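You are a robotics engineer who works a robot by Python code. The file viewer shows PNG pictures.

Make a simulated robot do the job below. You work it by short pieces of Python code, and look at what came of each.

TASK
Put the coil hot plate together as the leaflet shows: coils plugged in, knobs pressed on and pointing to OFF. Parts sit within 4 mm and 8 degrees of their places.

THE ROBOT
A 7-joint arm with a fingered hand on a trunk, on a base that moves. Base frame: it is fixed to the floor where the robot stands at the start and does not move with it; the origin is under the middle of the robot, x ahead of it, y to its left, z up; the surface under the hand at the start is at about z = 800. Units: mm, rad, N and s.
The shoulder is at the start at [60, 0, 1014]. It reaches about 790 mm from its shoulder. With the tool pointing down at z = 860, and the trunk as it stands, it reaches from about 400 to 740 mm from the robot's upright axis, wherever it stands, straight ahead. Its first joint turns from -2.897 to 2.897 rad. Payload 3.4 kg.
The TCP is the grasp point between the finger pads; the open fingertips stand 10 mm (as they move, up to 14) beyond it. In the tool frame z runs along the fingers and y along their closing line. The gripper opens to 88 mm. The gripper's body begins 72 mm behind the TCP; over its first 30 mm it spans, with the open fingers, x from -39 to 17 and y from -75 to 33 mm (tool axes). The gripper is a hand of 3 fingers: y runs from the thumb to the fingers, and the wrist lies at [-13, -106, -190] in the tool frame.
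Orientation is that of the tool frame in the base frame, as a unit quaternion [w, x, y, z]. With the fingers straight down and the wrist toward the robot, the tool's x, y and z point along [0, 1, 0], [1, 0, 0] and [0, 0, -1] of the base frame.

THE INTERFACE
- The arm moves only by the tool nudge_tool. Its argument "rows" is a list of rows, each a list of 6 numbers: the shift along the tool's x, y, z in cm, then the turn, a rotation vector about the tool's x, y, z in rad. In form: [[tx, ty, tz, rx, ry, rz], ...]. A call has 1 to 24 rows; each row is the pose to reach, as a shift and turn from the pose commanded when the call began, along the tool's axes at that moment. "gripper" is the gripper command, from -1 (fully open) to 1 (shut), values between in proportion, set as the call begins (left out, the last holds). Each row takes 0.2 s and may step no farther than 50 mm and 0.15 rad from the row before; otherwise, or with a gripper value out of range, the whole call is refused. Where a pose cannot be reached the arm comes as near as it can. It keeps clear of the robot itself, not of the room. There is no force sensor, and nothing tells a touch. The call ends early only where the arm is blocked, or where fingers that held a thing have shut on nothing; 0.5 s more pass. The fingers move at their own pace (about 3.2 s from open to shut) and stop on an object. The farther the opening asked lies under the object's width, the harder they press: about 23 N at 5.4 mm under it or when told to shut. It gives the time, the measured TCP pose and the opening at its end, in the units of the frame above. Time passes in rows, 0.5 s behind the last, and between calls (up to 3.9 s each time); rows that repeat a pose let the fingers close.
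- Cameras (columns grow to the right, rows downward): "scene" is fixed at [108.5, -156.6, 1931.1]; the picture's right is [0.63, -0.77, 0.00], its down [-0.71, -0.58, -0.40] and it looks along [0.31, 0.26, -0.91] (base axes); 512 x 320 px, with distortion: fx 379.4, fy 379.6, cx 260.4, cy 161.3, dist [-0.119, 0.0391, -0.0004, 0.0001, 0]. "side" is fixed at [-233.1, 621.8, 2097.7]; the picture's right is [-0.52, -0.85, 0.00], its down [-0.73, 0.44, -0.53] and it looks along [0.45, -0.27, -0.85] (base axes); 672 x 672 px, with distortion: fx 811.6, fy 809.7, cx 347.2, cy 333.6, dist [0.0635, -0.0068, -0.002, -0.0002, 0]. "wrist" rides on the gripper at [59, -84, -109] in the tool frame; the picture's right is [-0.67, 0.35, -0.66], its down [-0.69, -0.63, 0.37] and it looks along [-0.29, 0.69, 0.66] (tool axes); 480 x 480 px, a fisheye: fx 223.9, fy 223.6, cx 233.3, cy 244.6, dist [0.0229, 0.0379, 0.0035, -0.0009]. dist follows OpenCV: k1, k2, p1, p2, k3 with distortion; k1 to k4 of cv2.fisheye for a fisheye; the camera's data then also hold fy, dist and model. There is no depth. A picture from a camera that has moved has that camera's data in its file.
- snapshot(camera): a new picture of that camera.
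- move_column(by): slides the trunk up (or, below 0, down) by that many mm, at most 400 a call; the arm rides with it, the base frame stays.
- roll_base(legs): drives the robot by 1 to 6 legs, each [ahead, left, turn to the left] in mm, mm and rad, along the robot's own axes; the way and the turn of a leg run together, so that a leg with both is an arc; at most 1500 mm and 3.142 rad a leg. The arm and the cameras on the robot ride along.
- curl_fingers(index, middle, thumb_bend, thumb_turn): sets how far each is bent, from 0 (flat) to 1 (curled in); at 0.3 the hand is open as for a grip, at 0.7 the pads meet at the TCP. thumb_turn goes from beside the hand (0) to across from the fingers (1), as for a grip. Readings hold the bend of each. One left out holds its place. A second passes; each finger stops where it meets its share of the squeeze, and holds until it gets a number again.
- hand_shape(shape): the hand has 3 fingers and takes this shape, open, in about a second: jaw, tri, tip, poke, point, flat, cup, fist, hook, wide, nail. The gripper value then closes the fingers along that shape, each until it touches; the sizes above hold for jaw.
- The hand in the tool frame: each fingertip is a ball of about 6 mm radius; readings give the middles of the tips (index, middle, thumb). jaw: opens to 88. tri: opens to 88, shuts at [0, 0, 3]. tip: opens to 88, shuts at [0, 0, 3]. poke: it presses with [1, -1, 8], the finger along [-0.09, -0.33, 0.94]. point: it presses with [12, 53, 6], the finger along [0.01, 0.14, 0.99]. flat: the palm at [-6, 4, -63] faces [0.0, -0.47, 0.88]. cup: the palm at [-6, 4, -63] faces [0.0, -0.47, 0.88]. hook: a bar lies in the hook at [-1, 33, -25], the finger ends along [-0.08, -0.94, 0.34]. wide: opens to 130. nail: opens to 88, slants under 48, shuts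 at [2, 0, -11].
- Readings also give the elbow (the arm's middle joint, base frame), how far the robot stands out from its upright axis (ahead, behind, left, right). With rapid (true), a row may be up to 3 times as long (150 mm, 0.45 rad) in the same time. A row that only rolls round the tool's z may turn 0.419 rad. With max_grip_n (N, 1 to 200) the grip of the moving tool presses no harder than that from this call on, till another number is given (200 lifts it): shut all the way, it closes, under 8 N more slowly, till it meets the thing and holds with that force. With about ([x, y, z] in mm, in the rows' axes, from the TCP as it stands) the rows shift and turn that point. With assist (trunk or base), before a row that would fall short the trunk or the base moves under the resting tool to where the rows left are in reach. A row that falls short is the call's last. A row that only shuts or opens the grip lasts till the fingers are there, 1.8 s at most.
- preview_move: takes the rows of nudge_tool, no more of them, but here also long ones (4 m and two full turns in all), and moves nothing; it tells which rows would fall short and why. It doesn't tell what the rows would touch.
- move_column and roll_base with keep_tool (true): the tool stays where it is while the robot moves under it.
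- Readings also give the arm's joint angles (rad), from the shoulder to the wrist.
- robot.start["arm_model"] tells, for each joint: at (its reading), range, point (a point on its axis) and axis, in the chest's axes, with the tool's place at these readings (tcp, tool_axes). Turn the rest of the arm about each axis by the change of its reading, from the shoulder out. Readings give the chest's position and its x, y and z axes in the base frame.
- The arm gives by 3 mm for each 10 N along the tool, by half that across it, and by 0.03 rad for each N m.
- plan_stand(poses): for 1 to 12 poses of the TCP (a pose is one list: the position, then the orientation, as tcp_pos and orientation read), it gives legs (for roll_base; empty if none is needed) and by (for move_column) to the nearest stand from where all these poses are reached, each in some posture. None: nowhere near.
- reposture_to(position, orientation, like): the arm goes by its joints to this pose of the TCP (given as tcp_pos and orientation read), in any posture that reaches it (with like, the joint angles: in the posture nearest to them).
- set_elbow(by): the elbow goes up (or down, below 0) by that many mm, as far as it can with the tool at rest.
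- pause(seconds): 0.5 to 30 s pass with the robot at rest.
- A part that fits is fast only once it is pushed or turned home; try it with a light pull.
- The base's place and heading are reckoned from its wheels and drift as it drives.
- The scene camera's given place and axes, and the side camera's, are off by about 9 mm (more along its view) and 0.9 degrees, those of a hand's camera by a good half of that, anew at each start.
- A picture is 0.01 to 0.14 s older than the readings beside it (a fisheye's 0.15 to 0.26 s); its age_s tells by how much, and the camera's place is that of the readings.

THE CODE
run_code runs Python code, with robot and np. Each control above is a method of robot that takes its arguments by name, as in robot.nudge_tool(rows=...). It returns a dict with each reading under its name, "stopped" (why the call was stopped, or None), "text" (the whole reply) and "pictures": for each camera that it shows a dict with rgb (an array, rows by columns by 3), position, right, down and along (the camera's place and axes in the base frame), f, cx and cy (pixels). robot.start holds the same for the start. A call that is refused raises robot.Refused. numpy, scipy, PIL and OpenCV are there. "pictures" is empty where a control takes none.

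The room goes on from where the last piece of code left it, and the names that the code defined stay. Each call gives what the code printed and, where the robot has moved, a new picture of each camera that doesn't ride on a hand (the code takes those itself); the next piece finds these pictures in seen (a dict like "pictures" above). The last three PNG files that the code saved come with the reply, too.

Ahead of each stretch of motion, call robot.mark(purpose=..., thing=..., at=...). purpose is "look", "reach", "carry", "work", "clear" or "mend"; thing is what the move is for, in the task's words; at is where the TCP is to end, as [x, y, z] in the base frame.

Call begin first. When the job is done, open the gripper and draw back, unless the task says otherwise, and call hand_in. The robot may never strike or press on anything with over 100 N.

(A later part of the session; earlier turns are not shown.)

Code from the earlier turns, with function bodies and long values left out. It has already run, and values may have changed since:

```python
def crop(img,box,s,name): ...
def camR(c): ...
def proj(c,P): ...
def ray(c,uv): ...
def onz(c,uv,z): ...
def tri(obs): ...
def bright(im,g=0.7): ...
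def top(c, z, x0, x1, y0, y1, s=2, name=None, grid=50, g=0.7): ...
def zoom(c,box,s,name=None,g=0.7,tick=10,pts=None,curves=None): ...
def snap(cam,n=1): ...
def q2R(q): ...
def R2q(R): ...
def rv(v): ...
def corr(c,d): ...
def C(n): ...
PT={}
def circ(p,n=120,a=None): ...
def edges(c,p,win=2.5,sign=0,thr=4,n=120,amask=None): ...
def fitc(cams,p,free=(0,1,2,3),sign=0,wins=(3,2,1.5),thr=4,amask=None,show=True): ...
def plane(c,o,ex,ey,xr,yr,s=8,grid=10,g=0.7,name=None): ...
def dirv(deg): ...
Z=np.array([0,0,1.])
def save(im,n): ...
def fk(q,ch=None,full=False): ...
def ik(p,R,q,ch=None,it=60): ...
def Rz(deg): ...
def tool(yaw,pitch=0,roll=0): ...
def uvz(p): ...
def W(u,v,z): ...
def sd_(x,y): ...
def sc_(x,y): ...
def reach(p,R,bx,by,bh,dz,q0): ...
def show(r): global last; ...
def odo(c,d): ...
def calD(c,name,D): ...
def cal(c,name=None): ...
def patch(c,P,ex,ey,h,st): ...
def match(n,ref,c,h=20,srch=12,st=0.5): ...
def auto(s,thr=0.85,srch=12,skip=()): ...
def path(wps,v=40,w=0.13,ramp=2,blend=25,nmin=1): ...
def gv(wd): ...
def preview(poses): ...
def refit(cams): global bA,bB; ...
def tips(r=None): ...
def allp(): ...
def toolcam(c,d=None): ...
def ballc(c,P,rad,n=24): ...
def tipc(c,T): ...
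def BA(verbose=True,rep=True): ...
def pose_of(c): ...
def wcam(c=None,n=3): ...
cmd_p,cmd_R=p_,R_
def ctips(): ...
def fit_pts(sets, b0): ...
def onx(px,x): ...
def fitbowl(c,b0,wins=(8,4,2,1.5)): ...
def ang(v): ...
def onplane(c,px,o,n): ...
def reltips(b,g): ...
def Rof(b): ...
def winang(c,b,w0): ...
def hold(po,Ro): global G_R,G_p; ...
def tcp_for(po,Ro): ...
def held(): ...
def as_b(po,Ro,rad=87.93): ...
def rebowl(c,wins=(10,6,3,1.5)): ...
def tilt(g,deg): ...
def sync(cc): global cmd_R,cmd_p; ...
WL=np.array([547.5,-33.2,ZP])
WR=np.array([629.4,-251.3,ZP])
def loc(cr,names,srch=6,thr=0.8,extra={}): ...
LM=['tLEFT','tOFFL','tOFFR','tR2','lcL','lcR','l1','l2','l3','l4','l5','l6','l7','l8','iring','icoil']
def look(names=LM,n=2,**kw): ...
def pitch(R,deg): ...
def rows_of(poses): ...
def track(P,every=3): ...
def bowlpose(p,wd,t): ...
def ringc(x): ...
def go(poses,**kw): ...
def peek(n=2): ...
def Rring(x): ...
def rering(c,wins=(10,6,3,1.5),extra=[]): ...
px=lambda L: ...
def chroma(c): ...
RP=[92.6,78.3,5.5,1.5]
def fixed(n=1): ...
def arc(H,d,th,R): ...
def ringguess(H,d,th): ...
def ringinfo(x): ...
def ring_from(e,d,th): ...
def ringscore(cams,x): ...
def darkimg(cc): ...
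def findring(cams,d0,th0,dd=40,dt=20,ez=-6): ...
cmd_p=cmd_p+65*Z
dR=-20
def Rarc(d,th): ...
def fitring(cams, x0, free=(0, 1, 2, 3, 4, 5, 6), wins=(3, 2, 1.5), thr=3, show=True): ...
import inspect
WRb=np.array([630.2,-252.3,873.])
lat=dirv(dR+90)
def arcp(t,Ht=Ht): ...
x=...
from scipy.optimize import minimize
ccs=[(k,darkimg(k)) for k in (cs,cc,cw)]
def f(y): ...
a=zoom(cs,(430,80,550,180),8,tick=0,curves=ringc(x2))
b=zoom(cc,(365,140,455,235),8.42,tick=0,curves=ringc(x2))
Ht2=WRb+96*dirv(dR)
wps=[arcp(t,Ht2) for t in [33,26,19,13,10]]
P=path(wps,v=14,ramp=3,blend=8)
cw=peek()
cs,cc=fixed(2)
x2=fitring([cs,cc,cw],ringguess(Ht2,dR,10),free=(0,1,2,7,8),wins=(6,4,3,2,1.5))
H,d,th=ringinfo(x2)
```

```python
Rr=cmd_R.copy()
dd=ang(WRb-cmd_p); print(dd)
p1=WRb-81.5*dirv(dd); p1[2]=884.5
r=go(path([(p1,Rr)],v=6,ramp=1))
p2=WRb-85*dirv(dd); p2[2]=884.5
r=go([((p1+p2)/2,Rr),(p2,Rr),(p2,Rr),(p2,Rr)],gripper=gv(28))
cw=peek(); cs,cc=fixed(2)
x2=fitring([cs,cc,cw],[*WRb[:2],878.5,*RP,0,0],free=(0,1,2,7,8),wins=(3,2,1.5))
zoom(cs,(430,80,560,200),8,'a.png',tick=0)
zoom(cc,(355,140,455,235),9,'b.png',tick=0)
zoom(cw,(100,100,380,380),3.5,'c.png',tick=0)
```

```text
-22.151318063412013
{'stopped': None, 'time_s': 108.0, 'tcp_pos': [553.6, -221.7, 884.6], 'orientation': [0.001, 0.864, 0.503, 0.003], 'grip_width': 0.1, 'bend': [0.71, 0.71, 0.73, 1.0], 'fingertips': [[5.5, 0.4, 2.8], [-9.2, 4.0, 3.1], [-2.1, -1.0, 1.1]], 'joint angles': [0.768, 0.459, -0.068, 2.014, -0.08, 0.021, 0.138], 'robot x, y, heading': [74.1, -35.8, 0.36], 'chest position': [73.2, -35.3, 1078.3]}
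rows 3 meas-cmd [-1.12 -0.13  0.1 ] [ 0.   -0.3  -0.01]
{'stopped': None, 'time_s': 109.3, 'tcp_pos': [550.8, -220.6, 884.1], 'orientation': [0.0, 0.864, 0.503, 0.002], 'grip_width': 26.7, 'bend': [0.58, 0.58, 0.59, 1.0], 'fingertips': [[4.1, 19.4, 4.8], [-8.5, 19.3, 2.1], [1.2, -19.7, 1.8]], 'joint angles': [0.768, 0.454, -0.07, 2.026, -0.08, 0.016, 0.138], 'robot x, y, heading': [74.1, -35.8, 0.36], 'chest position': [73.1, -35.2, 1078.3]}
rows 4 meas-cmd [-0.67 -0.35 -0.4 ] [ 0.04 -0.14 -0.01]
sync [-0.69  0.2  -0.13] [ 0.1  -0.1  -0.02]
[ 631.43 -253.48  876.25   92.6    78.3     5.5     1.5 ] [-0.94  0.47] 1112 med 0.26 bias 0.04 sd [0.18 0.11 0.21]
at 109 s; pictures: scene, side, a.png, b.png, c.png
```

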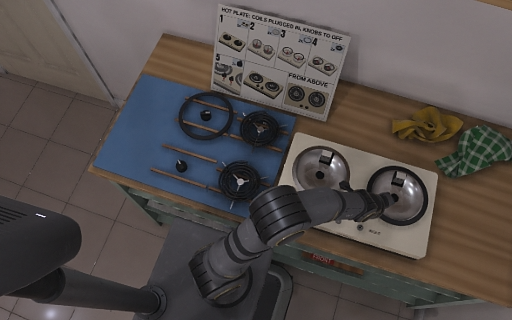

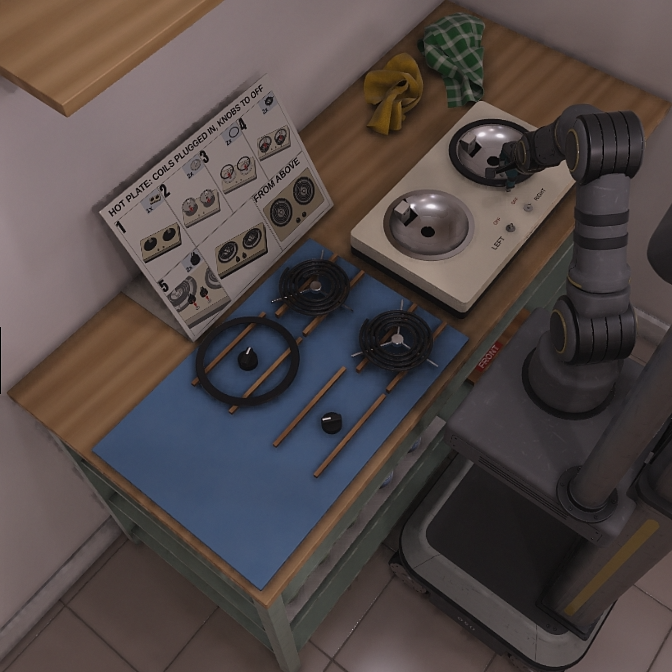

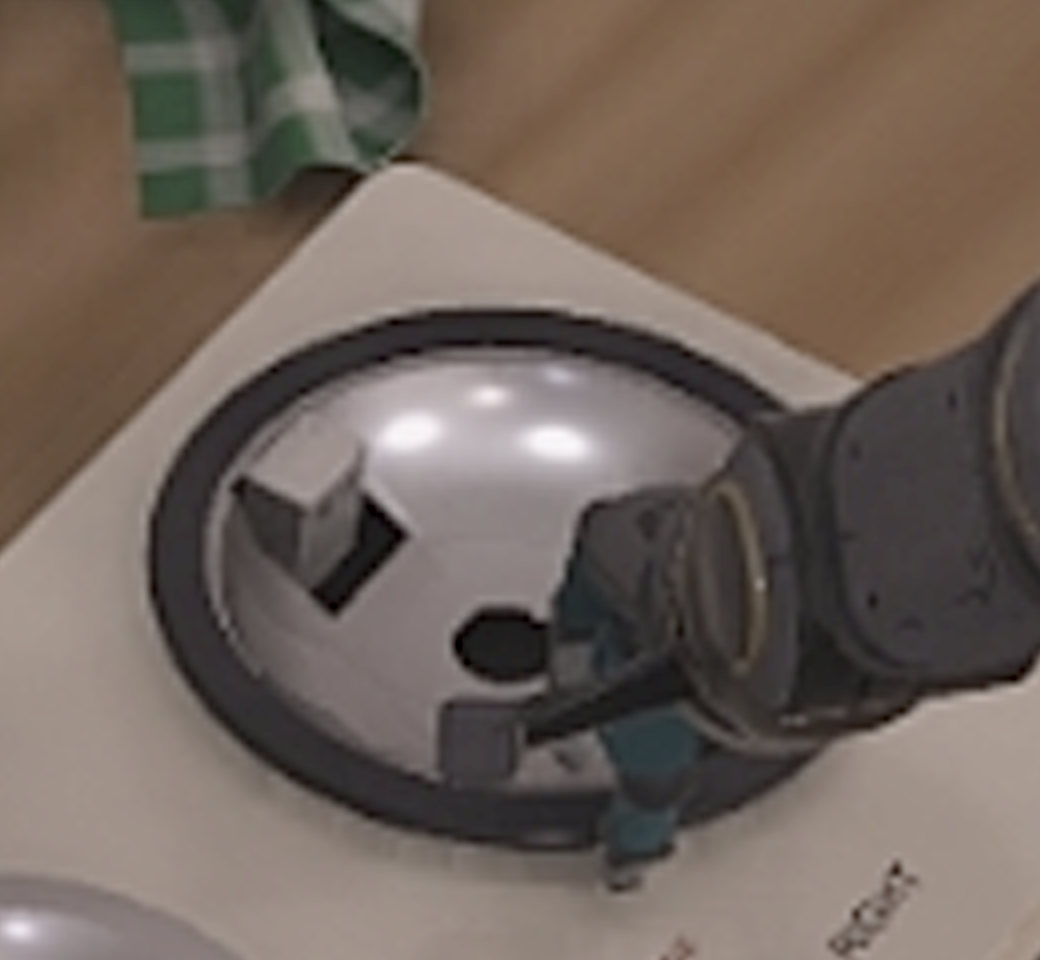

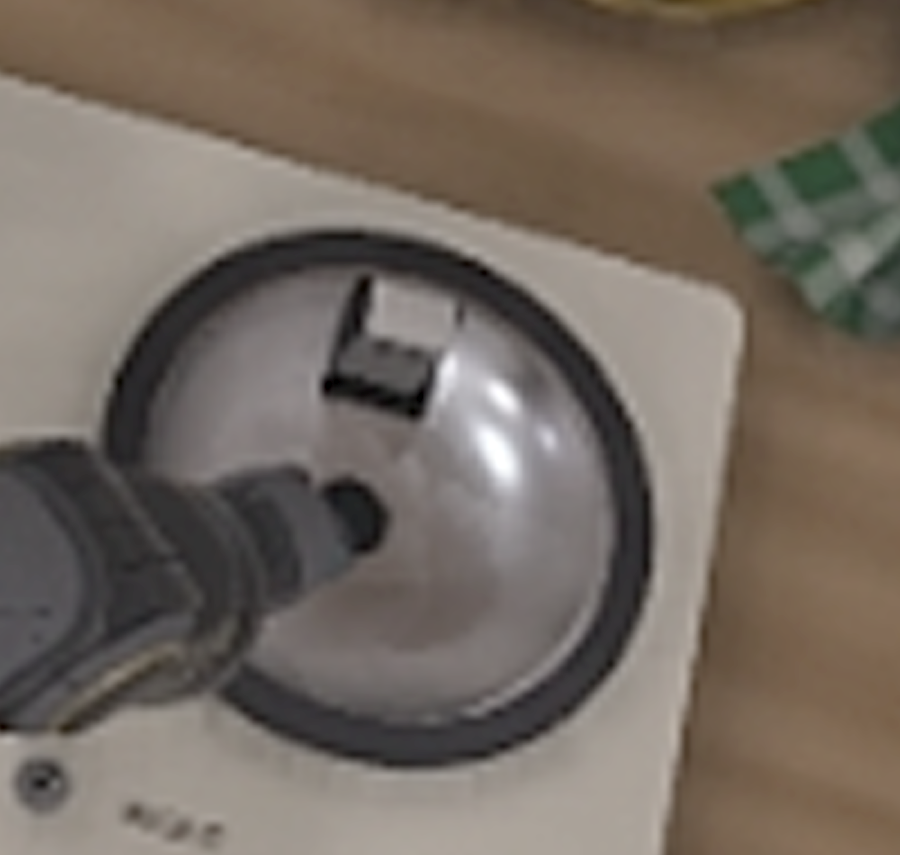

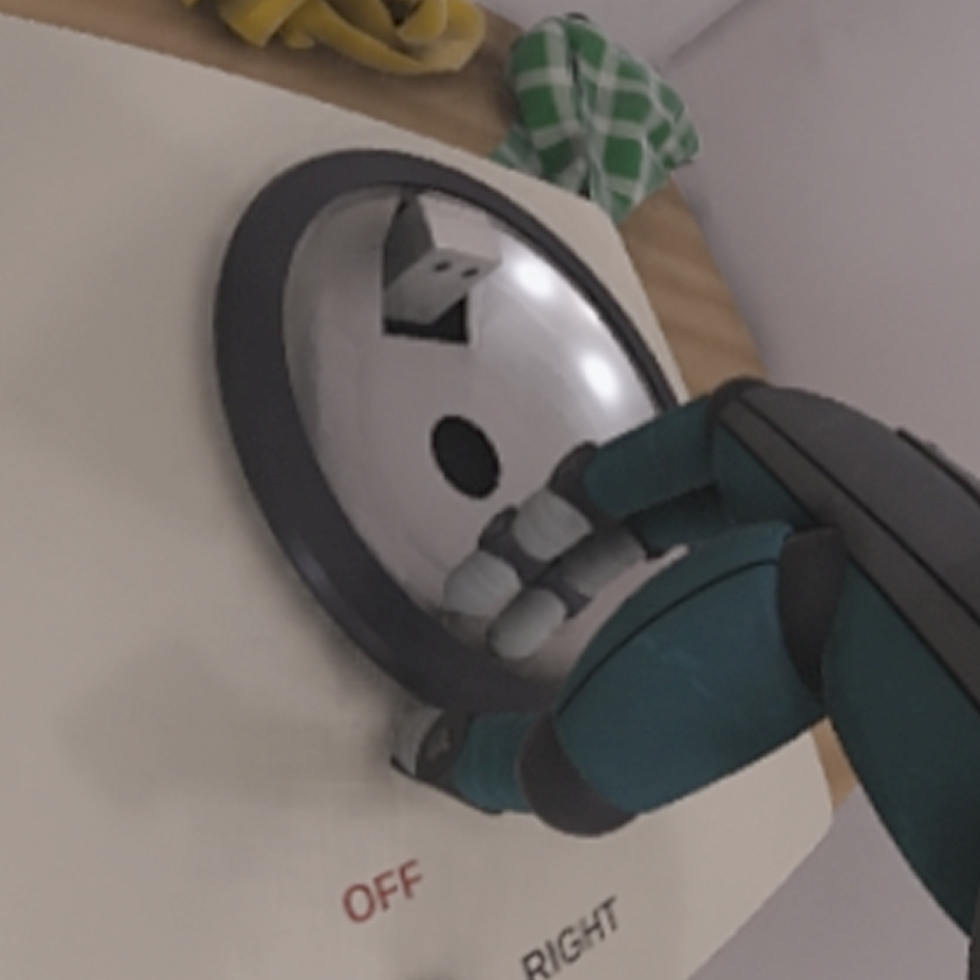

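```python
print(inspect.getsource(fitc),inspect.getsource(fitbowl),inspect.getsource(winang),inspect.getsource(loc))
cs,cc=fixed(4); cw=wcam(snap('wrist',4))
for cams in ([cs],[cc],[cw]):
    for z in (876,878):
        fitring(cams,[*x2[:2],z,*RP,0,0],free=(0,1),wins=(2,1.5))
fitring([cs,cc],x2,free=(0,1,2,7,8),wins=(2,1.5))
for cams in ([cs],[cc],[cw],[cs,cc,cw]):
    print(fitc(cams,[*WR[:2],850,14],free=(0,1,3) if len(cams)==1 else (0,1,2,3),sign=1,wins=(3,2,1.5)))
print(LM, list(PT.keys()))
zoom(cw,(150,210,270,330),8,'c.png',tick=0,g=0.55)
```

```text
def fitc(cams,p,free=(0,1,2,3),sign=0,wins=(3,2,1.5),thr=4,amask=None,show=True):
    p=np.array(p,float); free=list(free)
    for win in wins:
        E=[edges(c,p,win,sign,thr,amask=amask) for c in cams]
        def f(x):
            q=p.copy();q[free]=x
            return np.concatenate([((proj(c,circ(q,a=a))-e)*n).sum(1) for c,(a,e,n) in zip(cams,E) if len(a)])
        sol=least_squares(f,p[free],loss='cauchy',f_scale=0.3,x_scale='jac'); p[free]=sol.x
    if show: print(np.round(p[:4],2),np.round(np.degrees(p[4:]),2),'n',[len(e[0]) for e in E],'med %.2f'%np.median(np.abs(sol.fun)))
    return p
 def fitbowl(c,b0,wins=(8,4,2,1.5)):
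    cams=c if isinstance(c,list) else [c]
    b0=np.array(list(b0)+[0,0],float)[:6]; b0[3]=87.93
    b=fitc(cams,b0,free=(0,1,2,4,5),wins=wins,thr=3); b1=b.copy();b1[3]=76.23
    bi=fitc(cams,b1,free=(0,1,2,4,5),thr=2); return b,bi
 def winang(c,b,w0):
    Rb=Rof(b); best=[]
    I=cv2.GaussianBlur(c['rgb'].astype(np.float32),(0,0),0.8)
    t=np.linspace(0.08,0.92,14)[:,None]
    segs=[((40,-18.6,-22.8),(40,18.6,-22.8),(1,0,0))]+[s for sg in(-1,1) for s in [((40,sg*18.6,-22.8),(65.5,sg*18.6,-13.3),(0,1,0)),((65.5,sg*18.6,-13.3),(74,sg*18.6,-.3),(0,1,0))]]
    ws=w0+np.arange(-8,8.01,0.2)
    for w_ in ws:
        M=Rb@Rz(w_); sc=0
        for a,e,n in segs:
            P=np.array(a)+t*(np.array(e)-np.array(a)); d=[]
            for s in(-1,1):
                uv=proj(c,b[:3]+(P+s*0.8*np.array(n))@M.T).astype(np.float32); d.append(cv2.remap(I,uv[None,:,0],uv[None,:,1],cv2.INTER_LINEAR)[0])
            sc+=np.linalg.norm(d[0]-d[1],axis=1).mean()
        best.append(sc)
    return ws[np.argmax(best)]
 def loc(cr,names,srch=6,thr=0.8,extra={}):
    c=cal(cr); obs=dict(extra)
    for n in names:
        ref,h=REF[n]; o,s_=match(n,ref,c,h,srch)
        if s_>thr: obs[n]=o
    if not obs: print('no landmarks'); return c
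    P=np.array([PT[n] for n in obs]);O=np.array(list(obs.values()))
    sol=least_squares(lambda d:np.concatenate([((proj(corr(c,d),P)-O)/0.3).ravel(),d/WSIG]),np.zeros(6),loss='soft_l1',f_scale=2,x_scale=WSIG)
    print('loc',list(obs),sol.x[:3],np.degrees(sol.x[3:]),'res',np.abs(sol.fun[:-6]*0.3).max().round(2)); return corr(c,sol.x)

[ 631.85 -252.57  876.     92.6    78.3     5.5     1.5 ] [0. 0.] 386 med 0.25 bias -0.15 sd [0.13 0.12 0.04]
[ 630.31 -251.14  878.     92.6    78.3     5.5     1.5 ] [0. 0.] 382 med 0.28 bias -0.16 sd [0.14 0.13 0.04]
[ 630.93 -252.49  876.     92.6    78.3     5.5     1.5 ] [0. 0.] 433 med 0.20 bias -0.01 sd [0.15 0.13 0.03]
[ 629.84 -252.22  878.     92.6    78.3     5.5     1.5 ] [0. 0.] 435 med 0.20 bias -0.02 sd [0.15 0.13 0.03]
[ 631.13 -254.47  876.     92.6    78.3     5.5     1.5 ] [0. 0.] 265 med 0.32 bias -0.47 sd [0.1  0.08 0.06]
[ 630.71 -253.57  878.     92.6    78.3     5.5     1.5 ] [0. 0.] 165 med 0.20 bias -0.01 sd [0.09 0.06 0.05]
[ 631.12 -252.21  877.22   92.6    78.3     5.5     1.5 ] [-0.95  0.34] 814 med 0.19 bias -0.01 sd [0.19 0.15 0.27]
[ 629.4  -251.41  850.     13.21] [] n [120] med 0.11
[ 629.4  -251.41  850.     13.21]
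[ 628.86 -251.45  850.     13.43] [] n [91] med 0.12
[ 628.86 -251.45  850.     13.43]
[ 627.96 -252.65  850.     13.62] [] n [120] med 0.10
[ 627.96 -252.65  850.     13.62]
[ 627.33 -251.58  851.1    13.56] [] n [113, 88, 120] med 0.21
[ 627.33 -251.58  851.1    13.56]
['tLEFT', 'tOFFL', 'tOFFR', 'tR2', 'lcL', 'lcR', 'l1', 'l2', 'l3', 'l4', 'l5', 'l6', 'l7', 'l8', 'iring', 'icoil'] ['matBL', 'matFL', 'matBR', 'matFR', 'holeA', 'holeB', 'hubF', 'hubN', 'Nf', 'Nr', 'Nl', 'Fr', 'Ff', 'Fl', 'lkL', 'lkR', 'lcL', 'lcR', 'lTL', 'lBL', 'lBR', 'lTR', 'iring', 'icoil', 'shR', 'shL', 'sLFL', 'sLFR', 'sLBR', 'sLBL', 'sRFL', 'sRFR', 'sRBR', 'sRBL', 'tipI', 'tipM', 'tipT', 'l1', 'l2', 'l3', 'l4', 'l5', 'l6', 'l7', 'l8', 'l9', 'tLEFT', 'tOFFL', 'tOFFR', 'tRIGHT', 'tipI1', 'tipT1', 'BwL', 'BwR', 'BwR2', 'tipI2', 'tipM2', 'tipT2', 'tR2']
at 109 s; pictures: c.png
```

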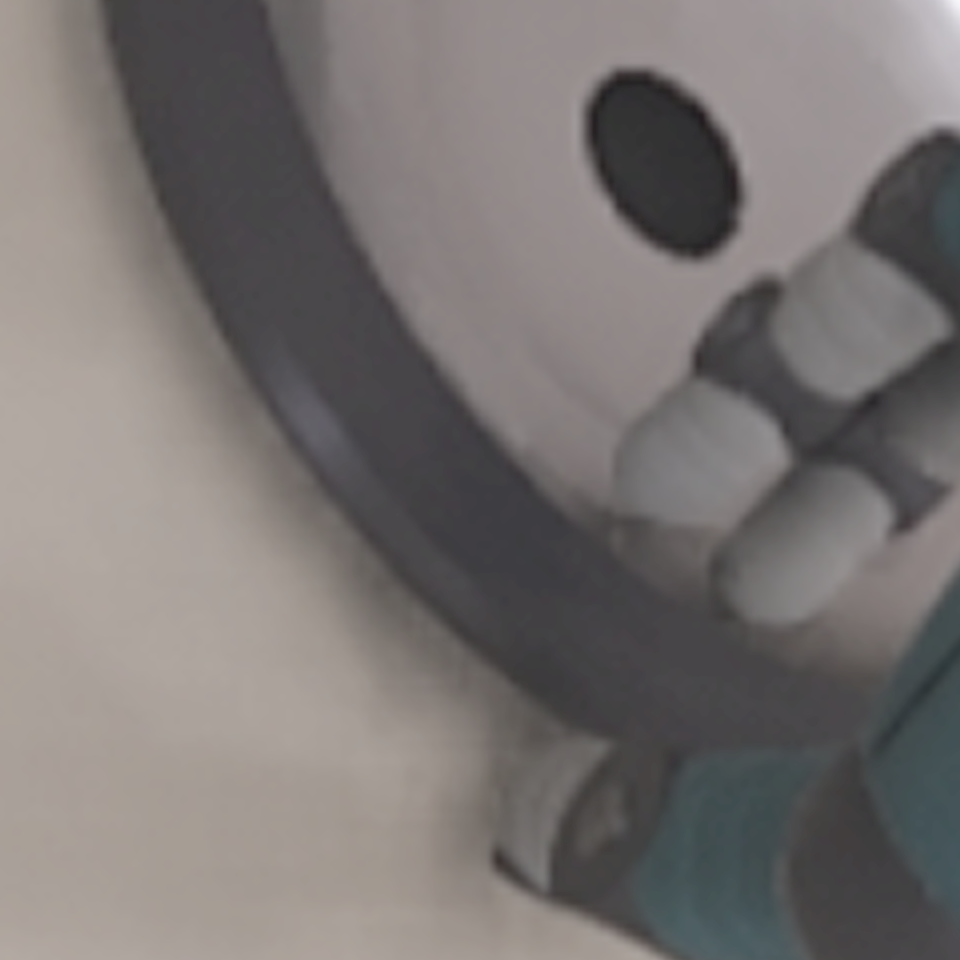

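```python
cw=look(n=4)
for z in (876,877,878,879):
    fitring([cw],[*x2[:2],z,*RP,0,0],free=(0,1),wins=(2,1.5))
fitring([cw],x2,free=(0,1,2,7,8),wins=(3,2,1.5))
x2=fitring([cs,cc,cw],x2,free=(0,1,2,7,8),wins=(3,2,1.5))
x3=fitring([cs,cc,cw],x2,free=(0,1,2,3,4,5,6,7,8),wins=(2,1.5))
fitc([cs,cc,cw],[*WR[:2],850,14],free=(0,1,2,3),sign=1,wins=(3,2,1.5))
fitc([cs,cc],[*WL[:2],850,14],free=(0,1,2,3),sign=1,wins=(3,2,1.5))
fitbowl([cs,cc,cw],[*WL[:2],874,88],wins=(3,2,1.5))
T=ctips(); print(T,[ (np.linalg.norm((t-x2[:3])[:2]),ang(t-x2[:3])) for t in T])
zoom(cw,(150,130,330,330),5,'c.png',tick=0,g=0.55,curves=ringc(x2)+[circ([*x2[:2],x2[2]-5.5,92.6,x2[7],x2[8]])])
```

```text
loc ['tOFFL', 'tOFFR', 'tR2'] [-0.6  -1.25 -0.26] [-0.04  0.01 -0.  ] res 0.15
sync [1.1  1.55 0.53] [ 0.01 -0.03  0.03]
[ 632.93 -253.04  876.     92.6    78.3     5.5     1.5 ] [0. 0.] 264 med 0.33 bias -0.29 sd [0.1  0.07 0.05]
[ 631.87 -252.75  877.     92.6    78.3     5.5     1.5 ] [0. 0.] 263 med 0.36 bias -0.55 sd [0.1  0.08 0.06]
[ 632.09 -252.23  878.     92.6    78.3     5.5     1.5 ] [0. 0.] 212 med 0.31 bias -0.02 sd [0.09 0.07 0.06]
[ 631.5  -251.83  879.     92.6    78.3     5.5     1.5 ] [0. 0.] 170 med 0.19 bias -0.02 sd [0.09 0.06 0.05]
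[ 630.69 -251.75  878.31   92.6    78.3     5.5     1.5 ] [-1.21  0.39] 282 med 0.16 bias -0.06 sd [0.41 0.18 0.4 ]
[ 630.99 -251.94  877.86   92.6    78.3     5.5     1.5 ] [-1.08  0.41] 1096 med 0.19 bias -0.02 sd [0.14 0.08 0.16]
[ 630.86 -252.28  878.16   92.74   79.2     6.36    2.24] [-1.45  0.67] 1103 med 0.17 bias 0.06 sd [0.14 0.09 0.18]
[ 629.16 -251.2   850.45   13.55] [] n [120, 91, 120] med 0.19
[547.63 -31.97 850.54  13.41] [] n [120, 120] med 0.10
[547.91 -32.14 873.51  87.93] [ 0.41 -0.37] n [120, 84, 42] med 0.10
[548.07 -32.37 874.19  76.23] [-0.14 -0.18] n [106, 83, 36] med 0.11
[array([ 570.8 , -224.49,  880.14]), array([ 564.48, -235.4 ,  882.78]), array([ 535.35, -207.73,  883.08])] [(np.float64(66.1596088545123), 155.48087320038988), (np.float64(68.531389291363), 166.03620086924394), (np.float64(105.36952765758379), 155.18899817423605)]
at 109 s; pictures: c.png
```

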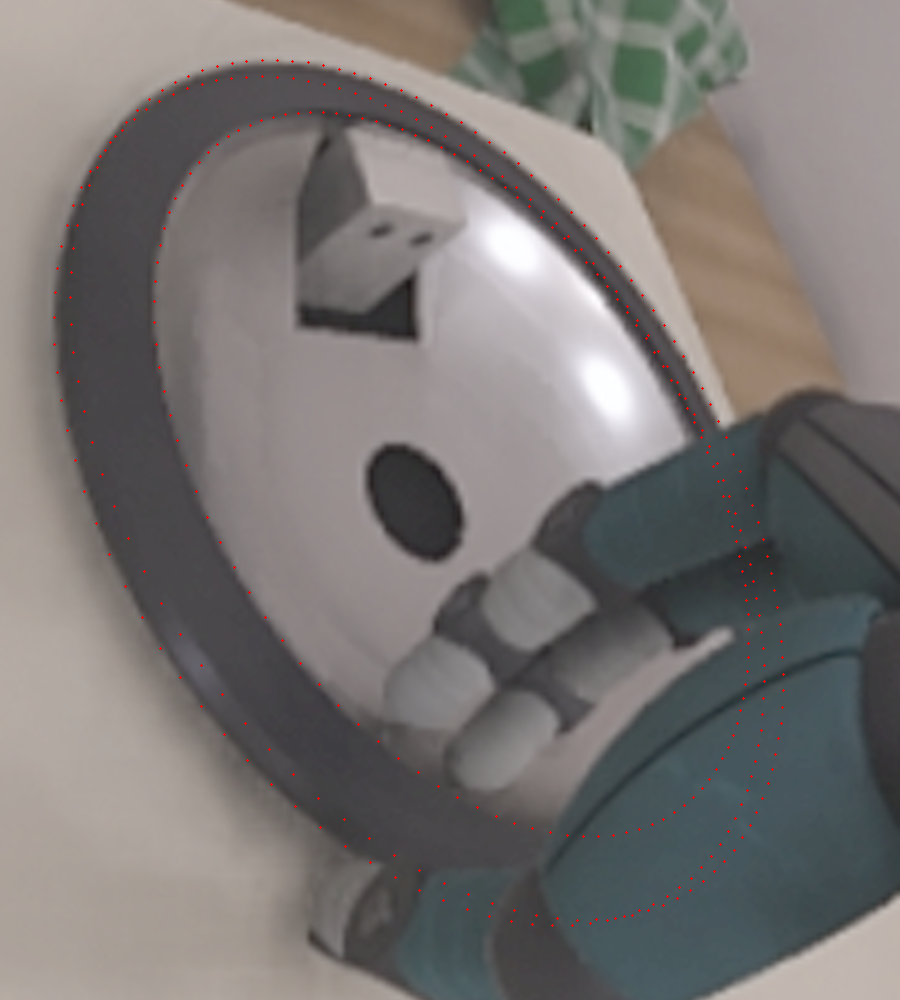

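```python
p1=cmd_p+9*dirv(160)
robot.mark(purpose='work',thing='ring',at=[float(v) for v in p1])
r=go(path([(p1,cmd_R)],v=5,ramp=1))
cw=look(n=3); cs,cc=fixed(3)
x2=fitring([cs,cc,cw],x2,free=(0,1,2,7,8),wins=(3,2,1.5))
fitring([cs,cc],x2,free=(0,1,2,7,8),wins=(3,2,1.5))
fitc([cs,cc,cw],[*WR[:2],850,14],free=(0,1,2,3),sign=1,wins=(3,2,1.5))
T=ctips(); print(T,[ (np.linalg.norm((t-x2[:3])[:2]),ang(t-x2[:3])) for t in T])
zoom(cs,(430,80,560,200),8,'a.png',tick=0)
zoom(cw,(100,100,380,380),3.5,'c.png',tick=0)
```

```text
{'stopped': None, 'time_s': 110.3, 'tcp_pos': [543.2, -216.2, 885.2], 'orientation': [0.001, 0.864, 0.503, 0.003], 'grip_width': 25.9, 'bend': [0.57, 0.58, 0.59, 1.0], 'fingertips': [[4.8, 20.2, 4.4], [-8.5, 19.5, 2.8], [0.5, -20.0, 2.7]], 'joint angles': [0.764, 0.424, -0.073, 2.07, -0.08, 0.002, 0.136], 'robot x, y, heading': [74.1, -35.8, 0.36], 'chest position': [73.2, -35.8, 1077.4]}
rows 3 meas-cmd [-0.23 -0.78  0.3 ] [-0.11 -0.16 -0.02]
loc ['tOFFL', 'tR2'] [-0.8  -2.28  0.09] [-0.09  0.04 -0.  ] res 0.18
sync [1.8  0.08 0.84] [ 0.06 -0.02  0.14]
[ 629.94 -251.1   877.28   92.6    78.3     5.5     1.5 ] [-0.59  0.26] 1130 med 0.23 bias -0.02 sd [0.14 0.09 0.16]
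[ 629.97 -251.83  876.06   92.6    78.3     5.5     1.5 ] [-0.24  0.16] 821 med 0.20 bias -0.01 sd [0.19 0.15 0.26]
[ 629.28 -251.05  850.45   13.44] [] n [120, 119, 120] med 0.20
[array([ 565.19, -221.06,  881.39]), array([ 558.04, -232.31,  882.91]), array([ 528.06, -205.06,  883.02])] [(np.float64(71.37220511876713), 155.11259374632922), (np.float64(74.3086720335822), 165.35361193005784), (np.float64(111.79452914952384), 155.68378204889746)]
at 110 s; pictures: scene, side, a.png, c.png
```

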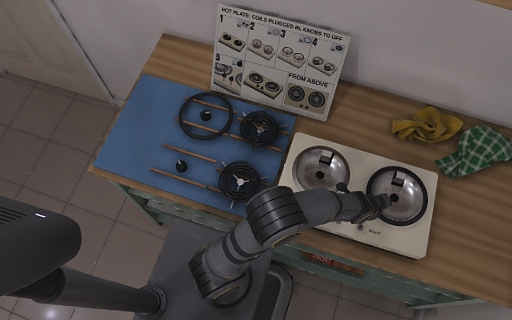

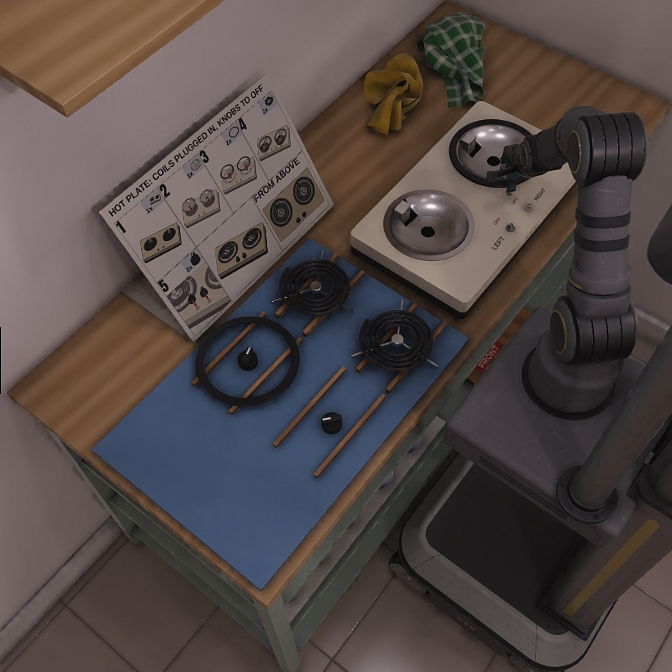

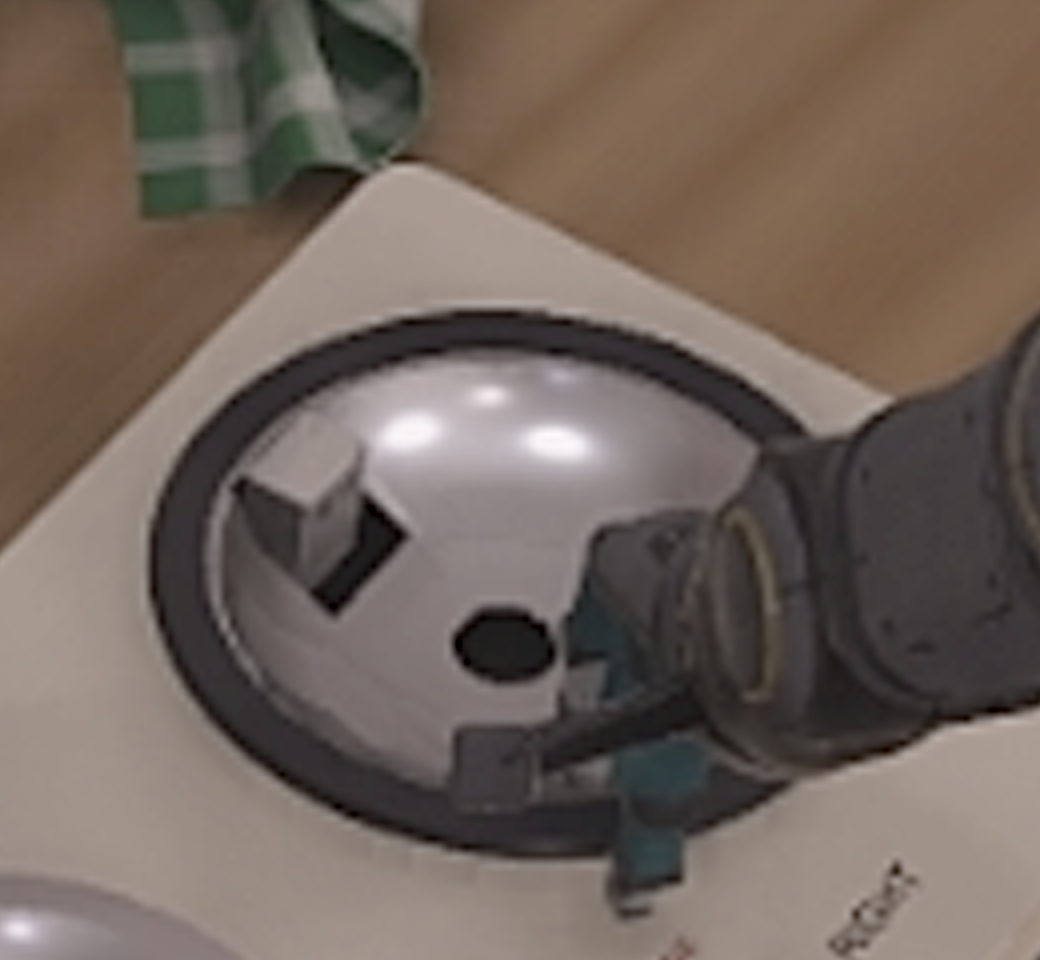

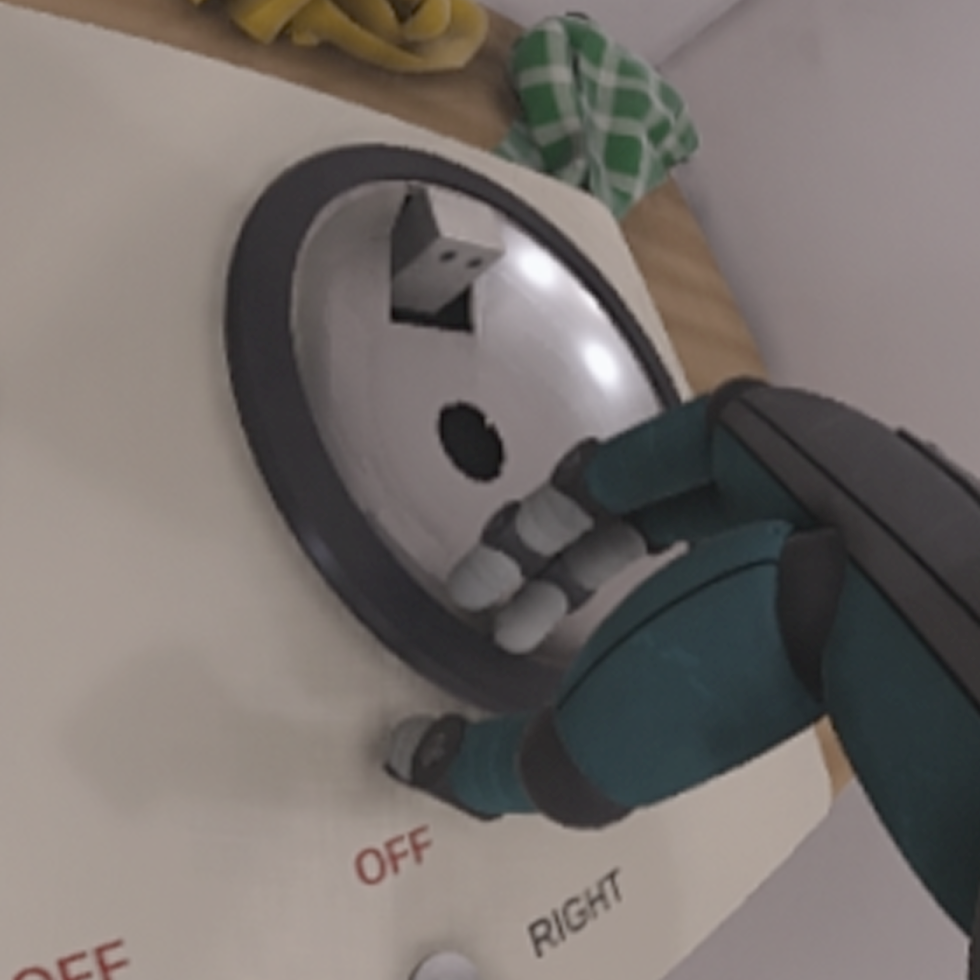

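```python
xRingR=x2.copy(); cSockR4=cw
xF=fitring([chroma(cs),chroma(cc)],[495,396,821.4,*RP,0,0],free=(0,1,2),wins=(3,2,1.5))
fitring([cs,cc],[495,396,821.4,*RP,0,0],free=(0,1,2),wins=(3,2,1.5))
a=top(cs,818,220,700,40,560,2); b=top(cc,818,220,700,40,560,2)
save(a,'a.png');save(b,'b.png')
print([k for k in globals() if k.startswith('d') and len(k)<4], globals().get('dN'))
```

```text
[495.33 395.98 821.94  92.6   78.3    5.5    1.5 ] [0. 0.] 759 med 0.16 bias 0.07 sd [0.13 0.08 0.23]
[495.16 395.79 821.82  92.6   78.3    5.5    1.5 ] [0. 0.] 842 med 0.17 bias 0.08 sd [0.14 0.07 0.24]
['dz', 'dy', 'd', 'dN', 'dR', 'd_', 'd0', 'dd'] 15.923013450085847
at 110 s; pictures: a.png, b.png
```

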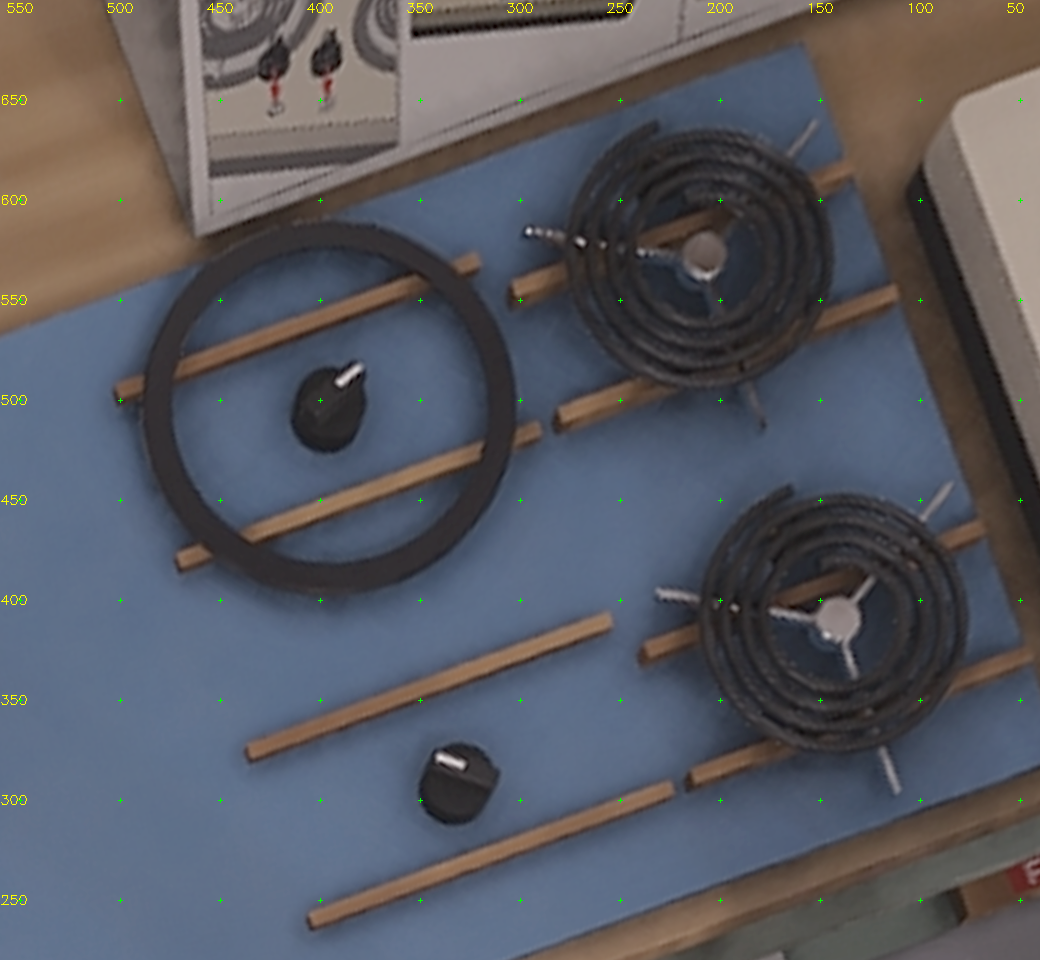

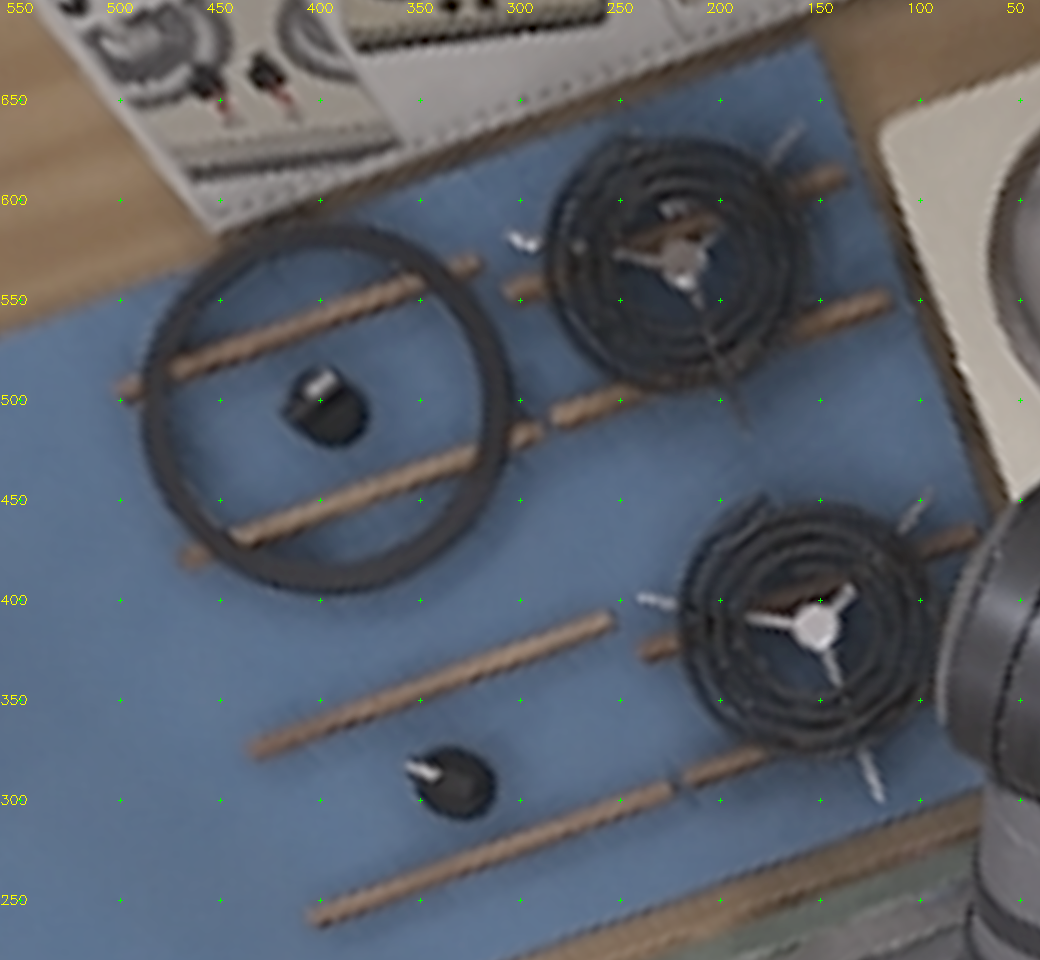

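```python
dF=20.; cF=np.array([495.3,395.9,821.8])
Rg=tool(dF-12); pg=cF-84.5*dirv(dF)-1.5*Z
wps=[(cmd_p+[3,-1,35],cmd_R),(np.array([520,80,925]),tool(-10)),(pg+55*Z,Rg),(pg+24*Z,Rg)]
P=path(wps,v=45,ramp=3,blend=25); print(len(P)); track(P)
robot.mark(purpose='reach',thing='ring',at=[float(v) for v in pg])
r=go(P,gripper=gv(31))
cw=look(n=3); cs,cc=fixed(2)
fitring([chroma(cw)],xF,free=(0,1,2),wins=(5,3,2,1.5))
fitring([chroma(cs),chroma(cc)],xF,free=(0,1,2),wins=(3,2,1.5))
print(pg-cmd_p)
zoom(cw,(0,0,480,480),2,'c.png',tick=0)
```

```text
19
1 [ 0.77  0.4  -0.06  2.06 -0.08  0.04  0.13] 0.0
4 [ 0.38  0.24 -0.3   2.19 -0.15  0.08  0.29] 0.0
7 [-0.64  0.24 -0.98  2.31 -0.3   0.09  0.67] 0.0
10 [-1.14  0.36 -1.12  2.29 -0.27  0.15  0.89] 0.0
13 [-1.36  0.54 -1.01  2.18 -0.17  0.22  1.05] 0.0
16 [-1.41  0.74 -0.84  1.9  -0.09  0.34  1.13] 0.0
19 [-1.38  0.85 -0.78  1.85 -0.05  0.3   1.16] 0.0
{'stopped': None, 'time_s': 115.6, 'tcp_pos': [415.6, 364.7, 840.0], 'orientation': [0.004, 0.659, 0.753, -0.003], 'grip_width': 28.7, 'bend': [0.56, 0.56, 0.57, 1.0], 'fingertips': [[5.6, 21.0, 4.4], [-8.9, 21.6, 2.4], [-1.4, -21.5, 3.7]], 'joint angles': [-1.405, 0.883, -0.812, 1.845, 0.051, 0.298, 1.084], 'robot x, y, heading': [74.1, -35.8, 0.36], 'chest position': [71.8, -34.9, 1079.3]}
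rows 19 meas-cmd [-0.3 -2.3 -4.3] [-0.56 -0.12 -0.38]
loc ['l1', 'l2', 'l3', 'l4', 'l5', 'l6', 'l8', 'iring', 'icoil'] [ 0.63  0.38 -0.06] [ 0.05  0.   -0.1 ] res 0.19
sync [ 0.98 -2.65 -3.67] [-0.56  0.03 -0.32]
[494.19 395.82 823.04  92.6   78.3    5.5    1.5 ] [0. 0.] 248 med 0.27 bias 0.08 sd [0.14 0.08 0.2 ]
[496.03 396.27 821.08  92.6   78.3    5.5    1.5 ] [0. 0.] 634 med 0.19 bias 0.09 sd [0.16 0.09 0.26]
[ -0.98   2.65 -20.33]
at 116 s; pictures: scene, side, c.png
```

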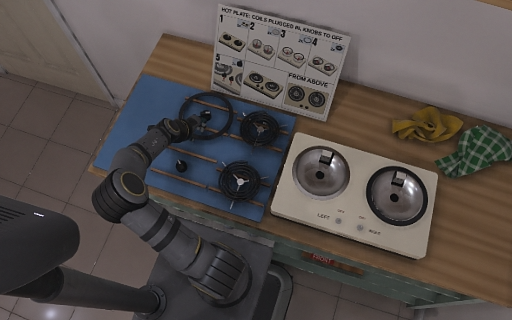

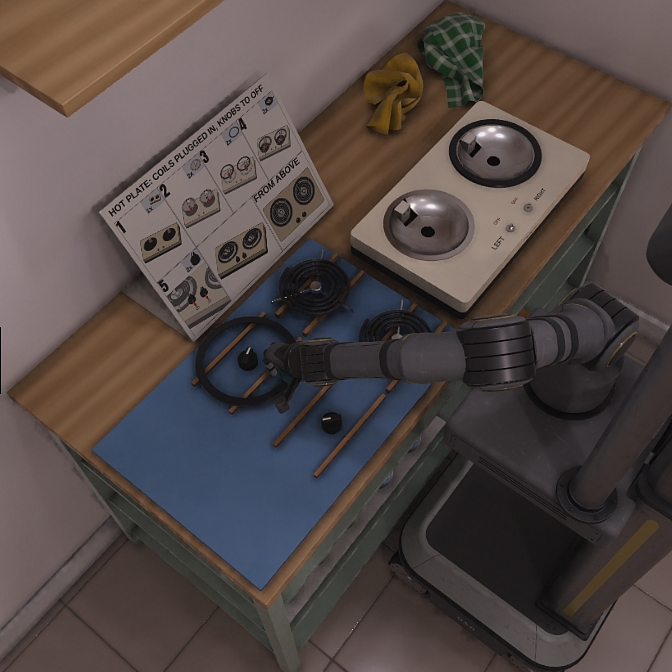

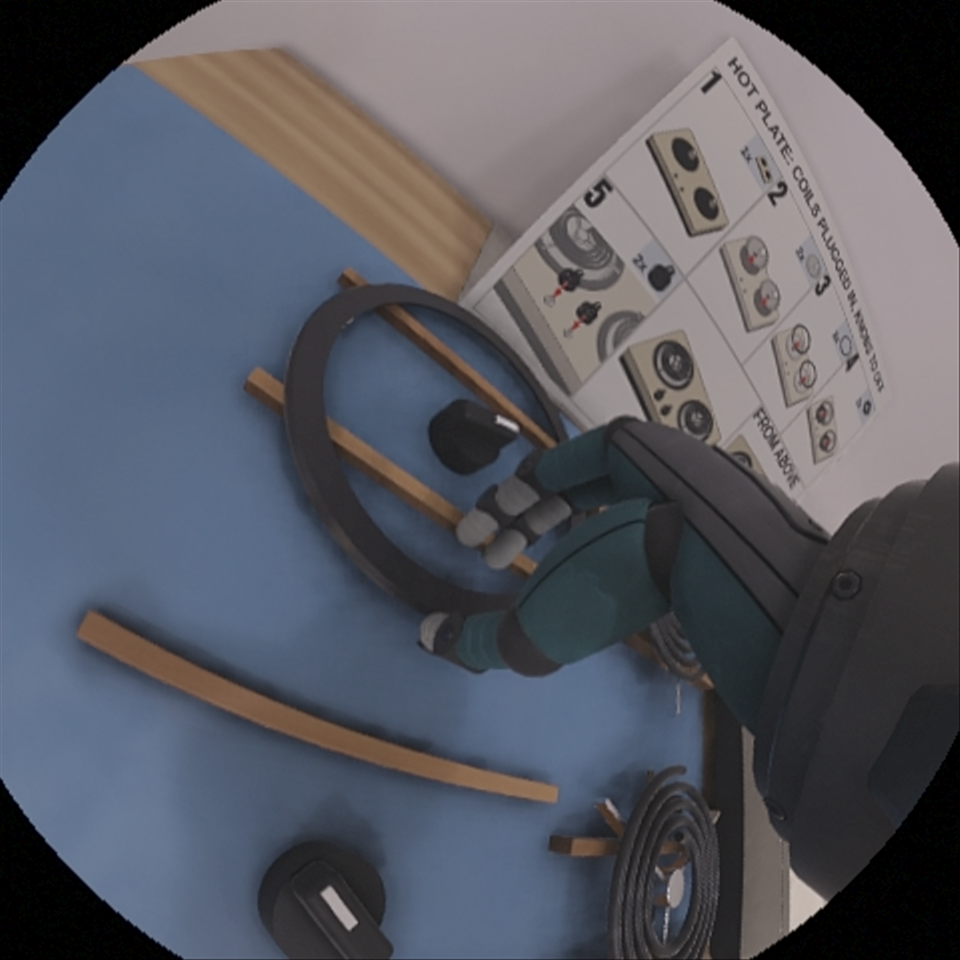

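```python
cwF=look(n=6)
zoom(cwF,(130,120,290,280),6,'a.png',tick=0,g=0.55)
zoom(cwF,(260,370,380,480),8,'b.png',tick=0,g=0.55)
zoom(cwF,(110,400,220,480),8,'c.png',tick=0,g=0.45)
```

```text
loc ['l1', 'l2', 'l3', 'l4', 'l5', 'l6', 'l7', 'l8', 'iring', 'icoil'] [ 0.64  0.4  -0.11] [ 0.05  0.   -0.1 ] res 0.19
sync [-0.05 -0.02  0.03] [-0.01  0.01  0.  ]
at 116 s; pictures: a.png, b.png, c.png
```

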